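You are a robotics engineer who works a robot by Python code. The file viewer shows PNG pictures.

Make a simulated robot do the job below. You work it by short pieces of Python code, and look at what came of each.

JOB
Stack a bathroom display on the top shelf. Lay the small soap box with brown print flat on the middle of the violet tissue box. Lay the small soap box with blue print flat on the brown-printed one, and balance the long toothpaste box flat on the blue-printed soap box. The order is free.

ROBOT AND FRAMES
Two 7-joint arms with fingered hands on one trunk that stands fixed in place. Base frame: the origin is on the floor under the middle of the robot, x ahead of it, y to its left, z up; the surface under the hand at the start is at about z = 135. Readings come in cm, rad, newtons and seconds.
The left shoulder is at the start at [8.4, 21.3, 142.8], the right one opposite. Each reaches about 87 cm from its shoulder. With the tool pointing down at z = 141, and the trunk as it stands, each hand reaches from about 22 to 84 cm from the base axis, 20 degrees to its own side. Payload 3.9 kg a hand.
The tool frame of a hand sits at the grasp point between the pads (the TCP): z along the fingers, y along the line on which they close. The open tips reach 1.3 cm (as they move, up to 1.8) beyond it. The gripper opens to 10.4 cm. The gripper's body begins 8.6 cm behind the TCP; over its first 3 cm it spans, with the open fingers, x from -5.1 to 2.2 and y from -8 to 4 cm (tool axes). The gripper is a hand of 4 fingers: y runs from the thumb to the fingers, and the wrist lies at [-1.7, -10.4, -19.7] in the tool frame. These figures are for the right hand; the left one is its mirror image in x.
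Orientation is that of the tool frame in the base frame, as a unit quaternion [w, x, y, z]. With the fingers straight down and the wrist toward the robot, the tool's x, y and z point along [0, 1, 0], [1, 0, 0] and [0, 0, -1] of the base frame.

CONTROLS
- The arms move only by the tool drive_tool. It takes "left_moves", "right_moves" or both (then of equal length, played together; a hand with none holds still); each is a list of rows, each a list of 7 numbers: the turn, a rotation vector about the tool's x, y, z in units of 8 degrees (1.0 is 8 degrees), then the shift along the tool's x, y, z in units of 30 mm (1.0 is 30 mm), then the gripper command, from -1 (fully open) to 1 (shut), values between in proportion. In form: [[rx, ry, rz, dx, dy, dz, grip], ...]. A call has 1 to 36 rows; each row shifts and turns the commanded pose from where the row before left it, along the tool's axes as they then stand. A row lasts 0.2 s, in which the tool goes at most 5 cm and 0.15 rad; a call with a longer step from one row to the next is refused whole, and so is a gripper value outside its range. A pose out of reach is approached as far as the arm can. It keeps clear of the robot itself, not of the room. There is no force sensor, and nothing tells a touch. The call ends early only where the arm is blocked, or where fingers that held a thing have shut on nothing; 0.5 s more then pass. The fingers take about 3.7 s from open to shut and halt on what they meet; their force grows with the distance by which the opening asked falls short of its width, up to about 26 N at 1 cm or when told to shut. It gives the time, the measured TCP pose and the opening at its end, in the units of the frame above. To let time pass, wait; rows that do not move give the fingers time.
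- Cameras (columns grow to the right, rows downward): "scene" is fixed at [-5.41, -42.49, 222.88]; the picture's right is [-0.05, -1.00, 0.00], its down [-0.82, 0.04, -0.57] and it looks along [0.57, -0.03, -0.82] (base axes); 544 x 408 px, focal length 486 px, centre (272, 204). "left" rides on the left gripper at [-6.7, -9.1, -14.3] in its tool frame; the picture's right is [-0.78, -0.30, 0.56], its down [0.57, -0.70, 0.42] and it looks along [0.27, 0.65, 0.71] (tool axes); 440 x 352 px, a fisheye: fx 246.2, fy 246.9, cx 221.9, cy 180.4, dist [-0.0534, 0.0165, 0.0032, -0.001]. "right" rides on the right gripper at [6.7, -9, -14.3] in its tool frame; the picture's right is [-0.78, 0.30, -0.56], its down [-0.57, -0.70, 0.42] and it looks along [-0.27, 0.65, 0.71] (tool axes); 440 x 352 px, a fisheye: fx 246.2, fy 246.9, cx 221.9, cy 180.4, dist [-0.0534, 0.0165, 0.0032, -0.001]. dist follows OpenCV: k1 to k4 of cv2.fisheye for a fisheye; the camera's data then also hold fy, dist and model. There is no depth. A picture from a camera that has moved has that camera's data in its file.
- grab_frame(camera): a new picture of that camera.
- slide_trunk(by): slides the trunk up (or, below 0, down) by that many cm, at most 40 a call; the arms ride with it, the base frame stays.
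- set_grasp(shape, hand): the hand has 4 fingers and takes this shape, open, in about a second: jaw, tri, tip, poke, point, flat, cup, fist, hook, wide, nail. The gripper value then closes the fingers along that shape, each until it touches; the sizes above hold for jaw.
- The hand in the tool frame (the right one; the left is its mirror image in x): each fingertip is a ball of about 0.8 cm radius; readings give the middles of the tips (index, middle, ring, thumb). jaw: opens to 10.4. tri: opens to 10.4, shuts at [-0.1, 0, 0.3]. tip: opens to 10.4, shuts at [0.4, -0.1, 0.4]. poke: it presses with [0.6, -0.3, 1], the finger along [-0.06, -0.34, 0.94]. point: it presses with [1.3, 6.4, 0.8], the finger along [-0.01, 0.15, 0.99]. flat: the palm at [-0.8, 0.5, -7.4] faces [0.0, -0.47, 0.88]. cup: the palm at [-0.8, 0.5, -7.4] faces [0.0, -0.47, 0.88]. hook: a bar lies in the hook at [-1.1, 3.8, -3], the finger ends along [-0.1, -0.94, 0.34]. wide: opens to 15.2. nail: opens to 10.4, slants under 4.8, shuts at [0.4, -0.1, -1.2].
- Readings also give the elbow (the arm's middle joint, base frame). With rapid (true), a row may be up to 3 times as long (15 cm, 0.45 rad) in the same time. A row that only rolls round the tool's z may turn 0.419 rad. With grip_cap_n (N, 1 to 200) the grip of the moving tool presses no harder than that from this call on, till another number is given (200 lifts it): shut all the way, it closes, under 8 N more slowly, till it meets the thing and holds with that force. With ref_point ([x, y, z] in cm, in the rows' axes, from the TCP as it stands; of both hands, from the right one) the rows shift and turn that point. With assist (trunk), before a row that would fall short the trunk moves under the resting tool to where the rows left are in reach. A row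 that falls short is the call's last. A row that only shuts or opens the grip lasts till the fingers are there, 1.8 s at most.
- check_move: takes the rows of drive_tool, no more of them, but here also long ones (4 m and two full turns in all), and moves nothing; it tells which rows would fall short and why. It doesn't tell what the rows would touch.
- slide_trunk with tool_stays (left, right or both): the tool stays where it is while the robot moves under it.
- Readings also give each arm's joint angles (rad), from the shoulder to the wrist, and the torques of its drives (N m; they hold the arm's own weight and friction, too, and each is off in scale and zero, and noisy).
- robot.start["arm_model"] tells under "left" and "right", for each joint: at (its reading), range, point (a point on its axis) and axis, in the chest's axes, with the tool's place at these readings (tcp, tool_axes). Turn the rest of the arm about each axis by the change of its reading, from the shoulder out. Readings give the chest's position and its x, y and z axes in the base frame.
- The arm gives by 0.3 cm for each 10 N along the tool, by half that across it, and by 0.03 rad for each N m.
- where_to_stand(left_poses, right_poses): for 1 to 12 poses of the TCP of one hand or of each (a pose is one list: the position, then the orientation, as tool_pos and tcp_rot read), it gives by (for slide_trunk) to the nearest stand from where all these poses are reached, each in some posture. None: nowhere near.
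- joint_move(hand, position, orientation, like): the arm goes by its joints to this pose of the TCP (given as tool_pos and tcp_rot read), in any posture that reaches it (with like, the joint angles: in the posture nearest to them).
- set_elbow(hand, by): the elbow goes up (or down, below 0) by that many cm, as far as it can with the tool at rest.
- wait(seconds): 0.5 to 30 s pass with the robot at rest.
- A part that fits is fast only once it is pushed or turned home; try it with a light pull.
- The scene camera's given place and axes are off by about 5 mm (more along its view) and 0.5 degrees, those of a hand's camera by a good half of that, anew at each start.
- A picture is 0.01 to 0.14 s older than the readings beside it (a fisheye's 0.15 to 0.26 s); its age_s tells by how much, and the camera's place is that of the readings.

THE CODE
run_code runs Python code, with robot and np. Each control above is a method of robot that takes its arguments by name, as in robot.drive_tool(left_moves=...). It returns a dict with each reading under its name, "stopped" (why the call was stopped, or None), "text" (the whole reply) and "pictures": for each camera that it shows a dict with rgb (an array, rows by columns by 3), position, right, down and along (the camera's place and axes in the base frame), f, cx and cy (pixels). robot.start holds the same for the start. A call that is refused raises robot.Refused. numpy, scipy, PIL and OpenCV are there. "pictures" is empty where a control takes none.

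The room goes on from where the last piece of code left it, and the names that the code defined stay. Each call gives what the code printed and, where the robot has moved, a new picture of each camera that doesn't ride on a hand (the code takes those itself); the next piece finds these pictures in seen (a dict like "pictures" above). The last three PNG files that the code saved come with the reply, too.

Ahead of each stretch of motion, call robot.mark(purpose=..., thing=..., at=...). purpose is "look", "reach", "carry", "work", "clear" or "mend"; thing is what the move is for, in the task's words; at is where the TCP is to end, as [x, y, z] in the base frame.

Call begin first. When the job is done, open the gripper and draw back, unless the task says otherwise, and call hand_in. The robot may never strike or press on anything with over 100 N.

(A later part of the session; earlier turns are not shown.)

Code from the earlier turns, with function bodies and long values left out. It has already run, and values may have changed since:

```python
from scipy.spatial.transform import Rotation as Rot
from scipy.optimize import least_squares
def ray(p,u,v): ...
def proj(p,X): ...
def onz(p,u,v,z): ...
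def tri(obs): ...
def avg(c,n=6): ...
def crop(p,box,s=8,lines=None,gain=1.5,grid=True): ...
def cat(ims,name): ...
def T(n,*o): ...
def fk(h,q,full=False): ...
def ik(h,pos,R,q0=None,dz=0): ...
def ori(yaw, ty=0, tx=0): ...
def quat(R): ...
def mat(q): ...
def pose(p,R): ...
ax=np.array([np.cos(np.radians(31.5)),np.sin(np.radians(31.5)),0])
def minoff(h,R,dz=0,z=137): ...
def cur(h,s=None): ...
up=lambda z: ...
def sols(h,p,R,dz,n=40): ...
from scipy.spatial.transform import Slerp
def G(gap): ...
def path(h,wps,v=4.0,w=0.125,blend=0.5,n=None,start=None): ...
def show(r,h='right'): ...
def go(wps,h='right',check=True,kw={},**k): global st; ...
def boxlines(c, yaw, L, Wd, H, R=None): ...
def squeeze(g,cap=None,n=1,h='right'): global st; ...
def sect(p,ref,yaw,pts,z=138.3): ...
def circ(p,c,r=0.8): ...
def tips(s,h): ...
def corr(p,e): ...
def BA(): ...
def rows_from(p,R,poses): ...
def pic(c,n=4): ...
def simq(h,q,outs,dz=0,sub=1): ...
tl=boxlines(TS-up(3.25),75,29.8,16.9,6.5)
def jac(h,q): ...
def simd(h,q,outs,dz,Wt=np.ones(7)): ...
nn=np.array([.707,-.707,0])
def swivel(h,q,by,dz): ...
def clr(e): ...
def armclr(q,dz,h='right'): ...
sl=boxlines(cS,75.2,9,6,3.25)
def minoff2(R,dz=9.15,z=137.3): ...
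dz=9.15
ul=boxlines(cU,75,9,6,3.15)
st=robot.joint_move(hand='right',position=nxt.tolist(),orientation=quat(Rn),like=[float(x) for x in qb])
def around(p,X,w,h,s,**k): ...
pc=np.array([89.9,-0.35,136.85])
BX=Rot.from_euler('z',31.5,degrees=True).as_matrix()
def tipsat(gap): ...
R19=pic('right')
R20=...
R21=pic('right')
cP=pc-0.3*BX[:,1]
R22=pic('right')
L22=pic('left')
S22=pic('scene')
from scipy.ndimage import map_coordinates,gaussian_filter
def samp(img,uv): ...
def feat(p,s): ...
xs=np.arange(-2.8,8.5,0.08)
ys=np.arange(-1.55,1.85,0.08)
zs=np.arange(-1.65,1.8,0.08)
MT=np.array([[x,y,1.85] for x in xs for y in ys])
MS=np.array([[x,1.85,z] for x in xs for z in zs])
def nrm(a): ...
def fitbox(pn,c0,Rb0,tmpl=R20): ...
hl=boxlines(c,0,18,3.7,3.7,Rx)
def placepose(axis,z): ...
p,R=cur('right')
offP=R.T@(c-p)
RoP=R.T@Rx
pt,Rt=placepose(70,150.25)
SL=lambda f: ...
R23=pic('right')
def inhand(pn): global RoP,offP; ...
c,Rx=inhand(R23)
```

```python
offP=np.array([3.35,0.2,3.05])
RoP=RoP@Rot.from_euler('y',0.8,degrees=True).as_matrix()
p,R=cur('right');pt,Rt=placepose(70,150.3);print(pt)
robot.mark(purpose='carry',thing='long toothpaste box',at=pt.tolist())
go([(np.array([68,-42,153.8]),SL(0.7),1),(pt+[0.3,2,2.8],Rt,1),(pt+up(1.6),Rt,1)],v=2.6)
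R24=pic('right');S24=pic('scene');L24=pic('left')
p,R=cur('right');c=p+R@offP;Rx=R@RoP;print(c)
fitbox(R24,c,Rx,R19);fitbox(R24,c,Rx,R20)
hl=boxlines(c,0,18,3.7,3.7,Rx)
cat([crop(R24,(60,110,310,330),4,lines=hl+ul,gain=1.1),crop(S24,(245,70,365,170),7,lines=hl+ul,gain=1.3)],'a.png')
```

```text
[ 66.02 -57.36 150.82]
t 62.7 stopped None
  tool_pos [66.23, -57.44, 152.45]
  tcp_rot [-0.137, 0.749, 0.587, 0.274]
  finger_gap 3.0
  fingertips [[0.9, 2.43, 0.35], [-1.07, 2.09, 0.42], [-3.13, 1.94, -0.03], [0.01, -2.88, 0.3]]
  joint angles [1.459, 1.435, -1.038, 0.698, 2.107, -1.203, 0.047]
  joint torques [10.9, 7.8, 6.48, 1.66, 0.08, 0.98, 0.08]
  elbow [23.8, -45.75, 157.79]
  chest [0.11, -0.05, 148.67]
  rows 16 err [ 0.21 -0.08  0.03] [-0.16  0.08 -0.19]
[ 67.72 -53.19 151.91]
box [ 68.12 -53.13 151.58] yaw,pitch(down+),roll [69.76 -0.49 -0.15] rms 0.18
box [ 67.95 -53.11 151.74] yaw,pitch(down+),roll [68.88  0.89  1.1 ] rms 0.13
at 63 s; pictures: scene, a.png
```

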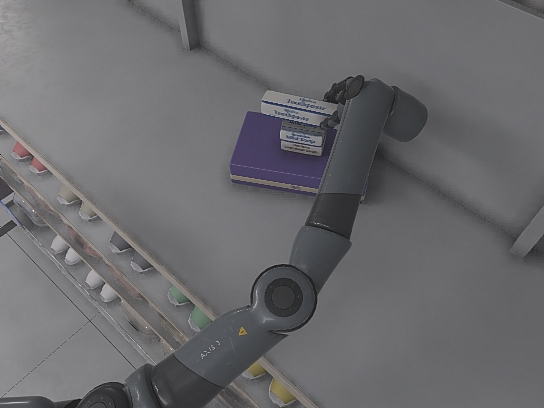

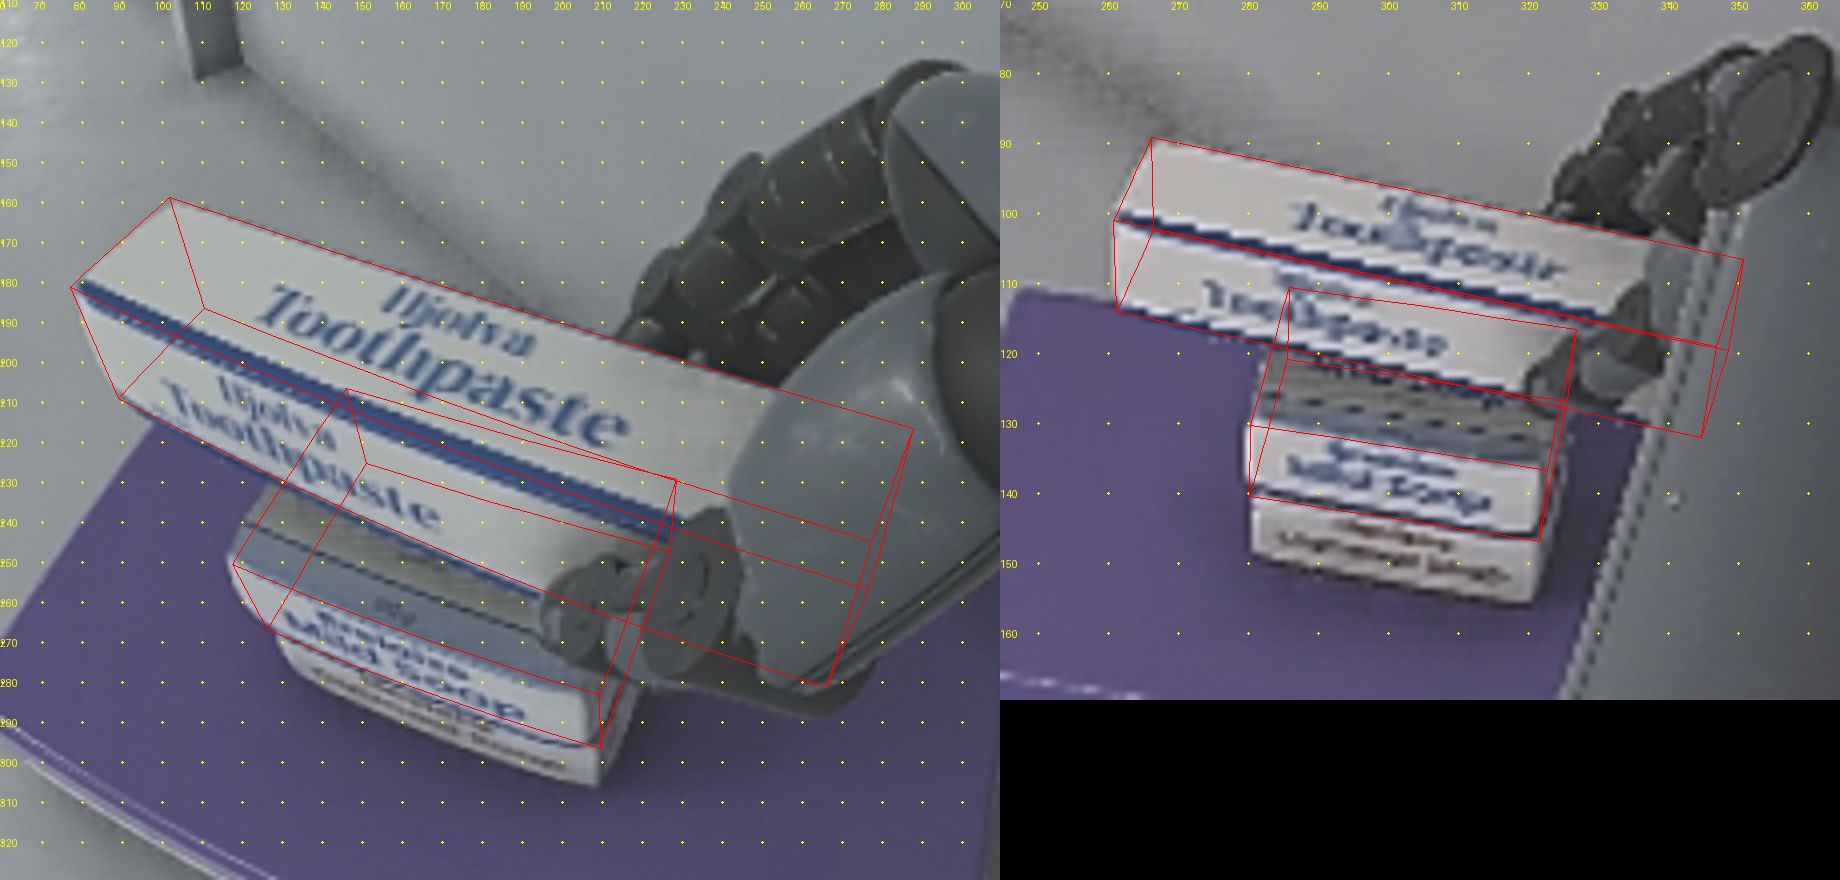

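```python
p,R=cur('right');pt=np.array([66.0,-57.3,150.85])
robot.mark(purpose='carry',thing='long toothpaste box',at=pt.tolist())
go([(pt,R,1)],v=0.6)
R25=pic('right');S25=pic('scene')
p,R=cur('right');c=p+R@offP;Rx=R@RoP;print(c)
fitbox(R25,c,Rx,R19);fitbox(R25,c,Rx,R20)
hl=boxlines(c,0,18,3.7,3.7,Rx)
cat([crop(R25,(60,110,310,330),4,gain=1.1),crop(S25,(245,70,365,170),7,gain=1.3)],'a.png')
L25=pic('left');print(proj(L25,c));crop(L25,(340,0,440,80),8,gain=1.2).save('b.png')
```

```text
t 64.1 stopped None
  tool_pos [65.73, -57.23, 150.92]
  tcp_rot [-0.137, 0.746, 0.59, 0.276]
  finger_gap 3.05
  fingertips [[0.9, 2.43, 0.35], [-1.07, 2.09, 0.42], [-3.13, 1.94, -0.03], [0.01, -2.88, 0.3]]
  joint angles [1.391, 1.484, -1.031, 0.791, 2.15, -1.152, 0.051]
  joint torques [8.44, 7.7, 5.95, 1.09, -0.11, 0.2, -0.04]
  elbow [22.26, -46.54, 157.04]
  chest [-0.04, 0.01, 148.53]
  rows 5 err [-0.27  0.07  0.07] [ 0.09 -0.31  0.43]
[ 67.19 -52.97 150.4 ]
box [ 67.65 -52.93 150.19] yaw,pitch(down+),roll [69.7  -1.69 -0.48] rms 0.17
box [ 67.48 -52.9  150.34] yaw,pitch(down+),roll [68.82 -0.31  0.79] rms 0.12
[[471.76 -17.82]]
at 64 s; pictures: scene, a.png, b.png
```

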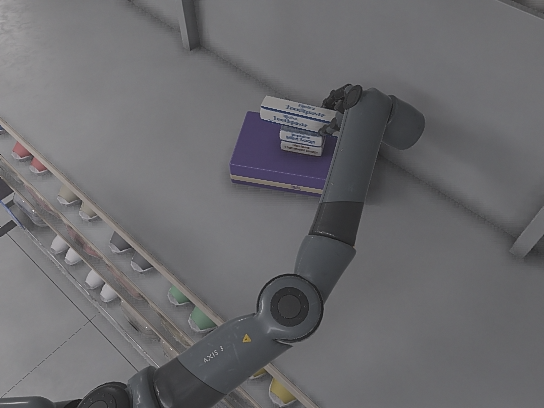

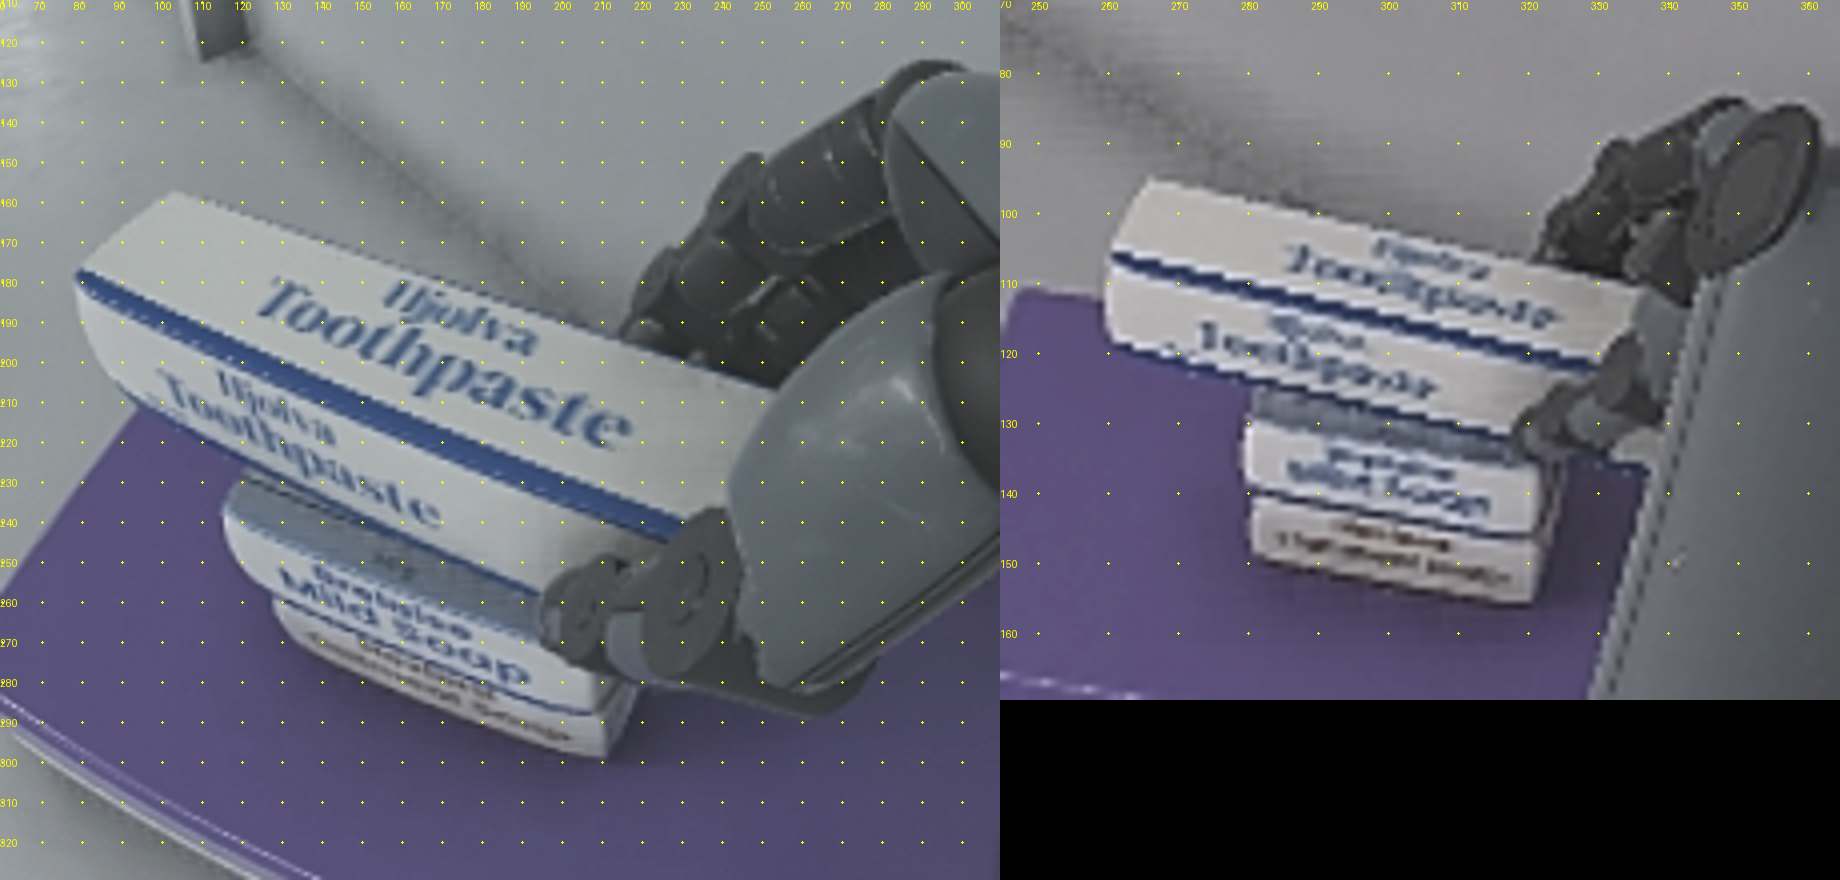

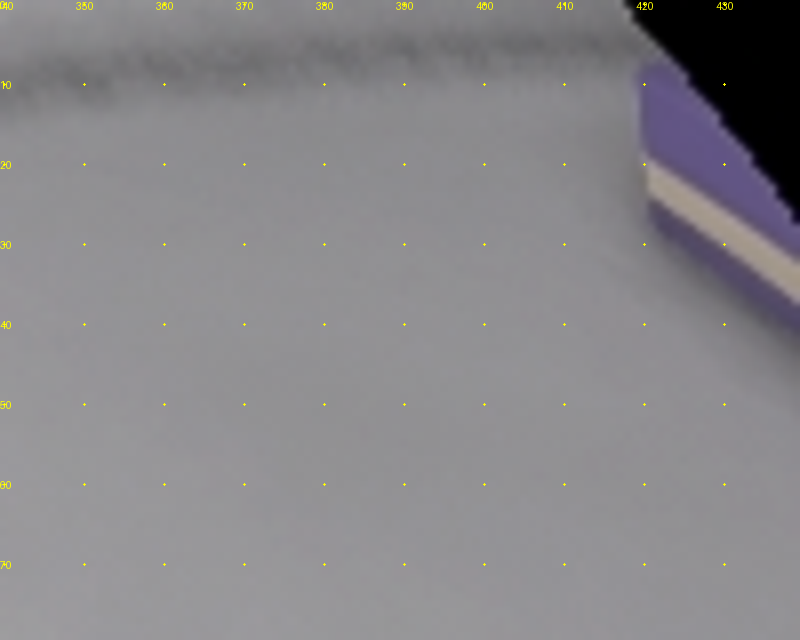

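```python
p,R=cur('right');endp=np.array([48,-62,160.])
robot.mark(purpose='clear',thing='long toothpaste box',at=endp.tolist())
squeeze(G(8))
R26=pic('right');S26=pic('scene')
c,Rx=np.array([67.3,-52.95,150.35]),Rot.from_euler('z',69.7,degrees=True).as_matrix()
fitbox(R26,c,Rx,R19);fitbox(R26,c,Rx,R20)
cat([crop(R26,(60,110,310,330),4,gain=1.1),crop(S26,(245,70,365,170),7,gain=1.3)],'a.png')
p,R=cur('right');Z=lambda a:Rot.from_euler('z',a,degrees=True).as_matrix()
wp=[(p+[-0.2,-0.4,3],Z(-3)@R,G(8)),(p+[-0.8,-0.8,6.5],Z(-10)@R,G(8)),(endp,ori(-40,20,8),-1)]
rows,o=path('right',wp,v=2.4,blend=0.4);a=simd('right',st['right_joint angles'],o,dz)
print(robot.check_move(right_moves=rows)['text'],a[-1],np.min([armclr(x[0],dz) for x in a],0),min(x[0][3] for x in a))
ft=np.array(st['right_fingertips'])
for pp,RR,g in [(p,R,0)]+o:
    W=ft@RR.T+pp;l=np.abs((W-c)@Rx)-[9,1.9,1.9];print(pp,np.linalg.norm(np.maximum(l,0),axis=1)-0.8,(W@nn).max().round(1))
```

```text
t 65.6 stopped None
  tool_pos [65.7, -57.33, 150.69]
  tcp_rot [-0.139, 0.746, 0.591, 0.275]
  finger_gap 8.08
  fingertips [[1.1, 4.85, 0.35], [-1.05, 4.71, 0.29], [-3.42, 4.8, 0.12], [-0.06, -4.96, 0.31]]
  joint angles [1.389, 1.484, -1.031, 0.791, 2.15, -1.154, 0.052]
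  joint torques [9.93, 7.74, 7.0, 0.75, -0.04, 0.75, 0.0]
  elbow [22.51, -46.44, 156.87]
  chest [0.03, 0.06, 148.66]
box [ 67.31 -53.09 150.5 ] yaw,pitch(down+),roll [69.34 -1.02 -0.84] rms 0.17
box [ 67.16 -53.06 150.64] yaw,pitch(down+),roll [68.56  0.23  0.43] rms 0.11
every row is in reach
right fingertips at the last pose, as now bent (base frame): [[52.5, -63.9, 160.8], [51.2, -65.5, 160.0], [49.8, -67.4, 159.5], [44.5, -58.6, 159.1]] (array([ 1.46,  2.16, -1.1 ,  1.62,  1.76, -1.15,  0.7 ]), array([  3.47, -48.33, 160.65]), np.float64(5.267979266767049e-14)) [22.24 25.81 22.24] 0.7807263518127882
[ 65.7  -57.33 150.69] [1.98 2.14 2.54 2.17] 92.7
[ 65.64 -57.46 151.64] [2.01 2.12 2.49 2.19] 92.7
[ 65.48 -57.7  153.53] [2.75 2.21 2.33 2.28] 92.8
[ 65.09 -57.99 155.86] [4.42 3.37 2.6  3.49] 92.7
[ 63.82 -58.37 157.31] [5.36 4.18 3.11 5.23] 92.0
[ 61.56 -58.89 157.75] [5.55 4.44 3.82 6.97] 90.8
[ 59.25 -59.42 158.13] [5.9  5.04 5.05 8.8 ] 89.5
[ 56.95 -59.95 158.51] [ 6.34  6.    6.52 10.68] 88.1
[ 54.64 -60.48 158.9 ] [ 7.39  7.59  8.47 12.63] 86.8
[ 52.33 -61.01 159.28] [ 8.98  9.58 10.72 14.66] 85.5
[ 50.16 -61.5  159.64] [10.77 11.65 12.96 16.62] 84.2
[ 48.72 -61.83 159.88] [12.07 13.09 14.5  17.94] 83.4
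[ 48. -62. 160.] [12.74 13.82 15.28 18.6 ] 83.0
at 66 s; pictures: scene, a.png
```

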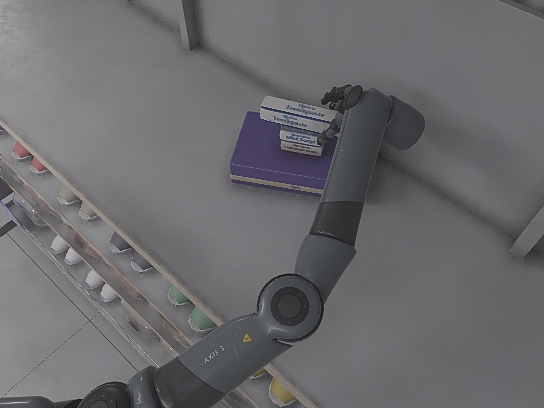

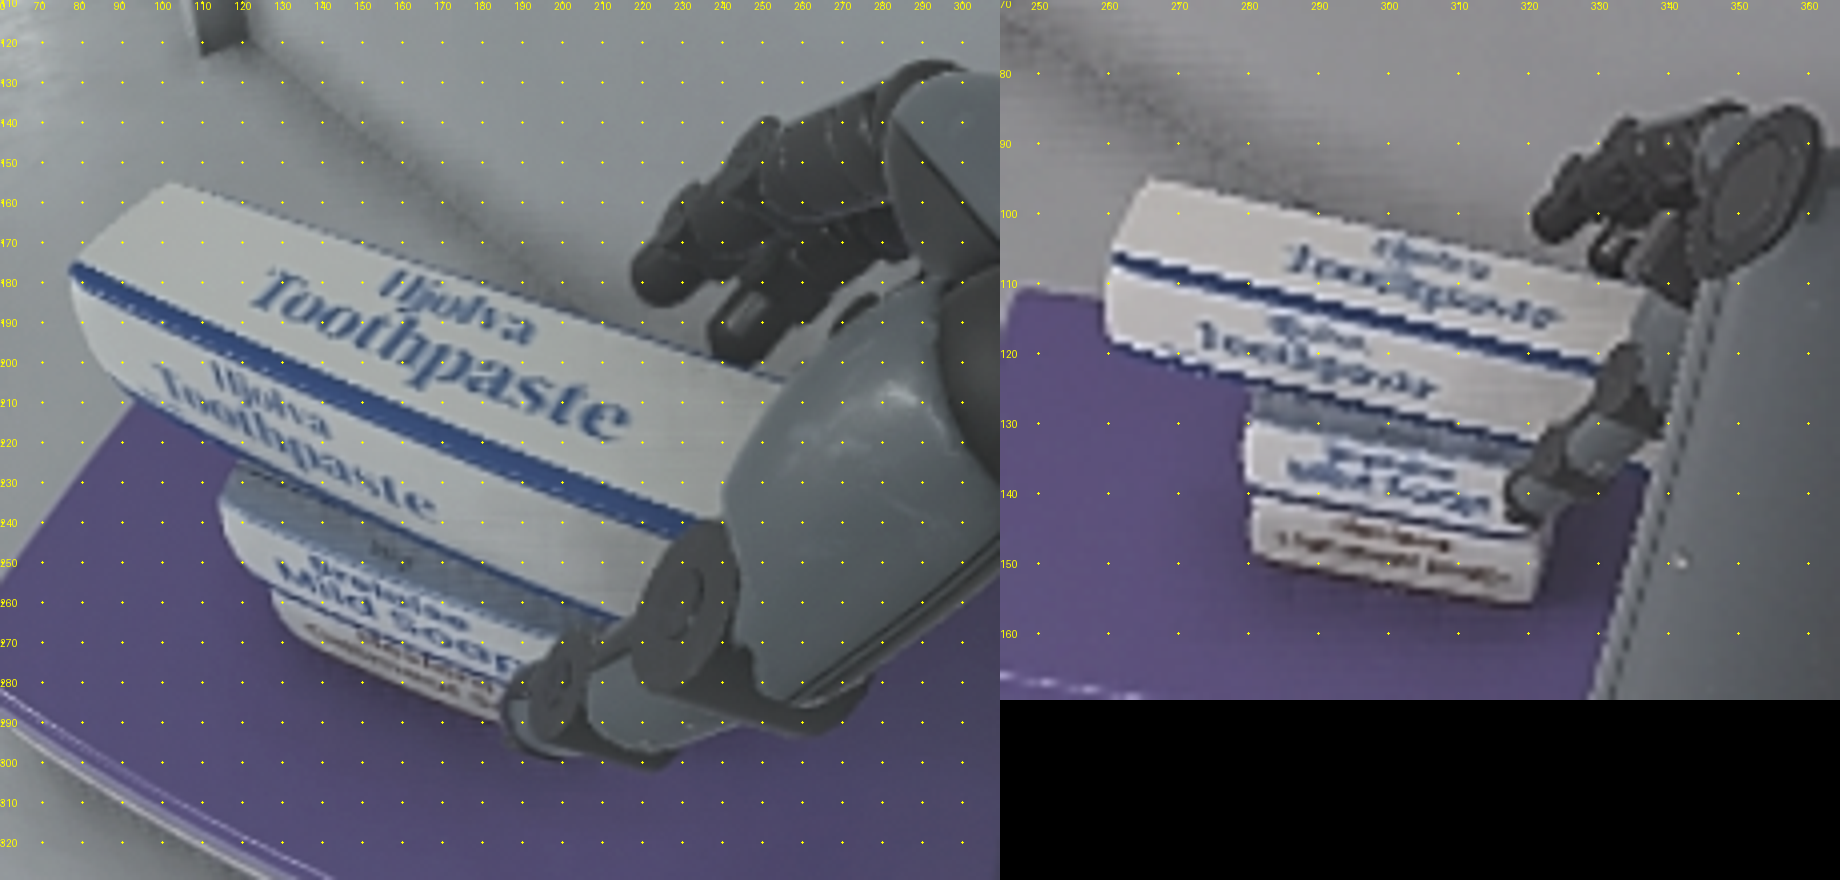

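```python
robot.mark(purpose='clear',thing='long toothpaste box',at=endp.tolist())
go(wp,v=2.4,blend=0.4)
R27=pic('right');S27=pic('scene')
fl=boxlines(c,0,18,3.7,3.7,Rx)
cat([crop(S27,(215,80,385,215),5,gain=1.3,grid=False),crop(S27,(215,80,385,215),5,gain=1.3,lines=tl+sl+ul+fl)],'a.png')
crop(R27,(0,0,440,352),3,gain=1.15,grid=False).save('b.png')
```

```text
t 68.5 stopped None
  tool_pos [48.06, -61.82, 160.11]
  tcp_rot [-0.011, 0.886, 0.424, 0.185]
  finger_gap 9.61
  fingertips [[1.16, 5.52, 0.43], [-1.13, 6.03, 0.41], [-3.48, 5.96, 0.02], [0.03, -5.99, 0.04]]
  joint angles [1.463, 2.161, -1.094, 1.63, 1.749, -1.157, 0.709]
  joint torques [4.04, 3.11, 9.5, -3.17, -0.58, 0.8, -0.02]
  elbow [3.3, -48.24, 160.5]
  chest [0.01, 0.06, 148.65]
  rows 12 err [0.06 0.18 0.11] [ 0.    0.13 -0.25]
at 69 s; pictures: scene, a.png, b.png
```

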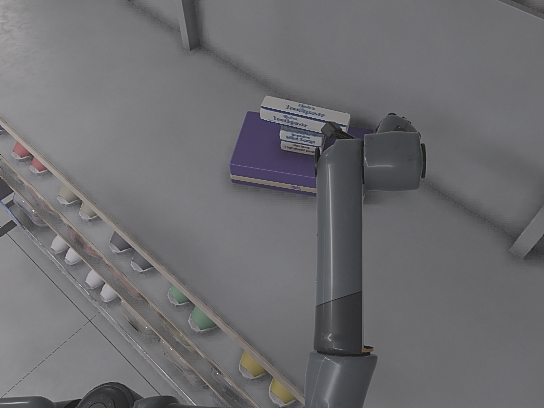

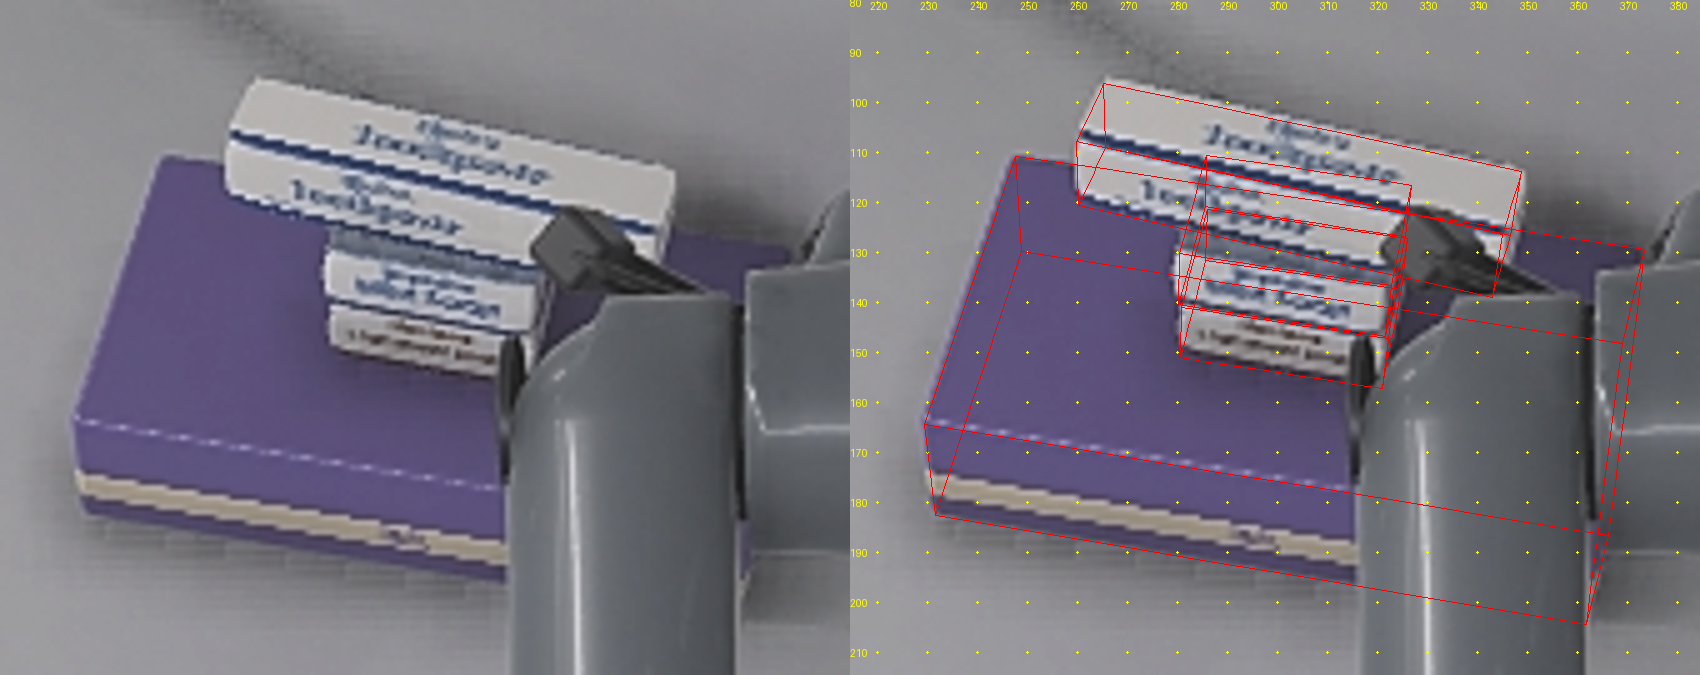

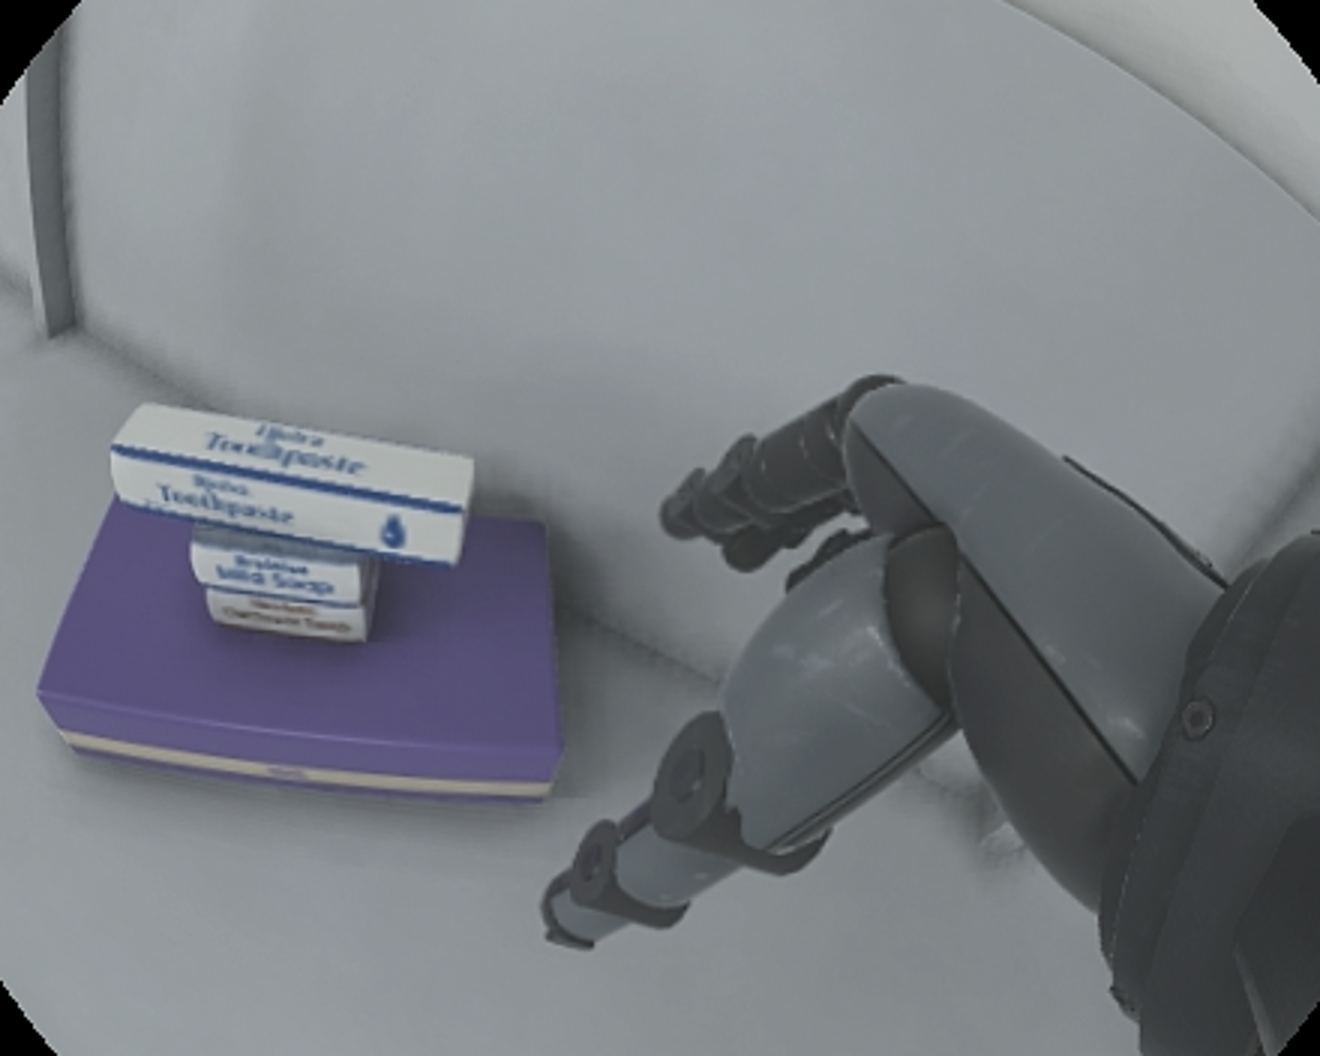

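Request:
hand_in()

```text
Handed in.
```

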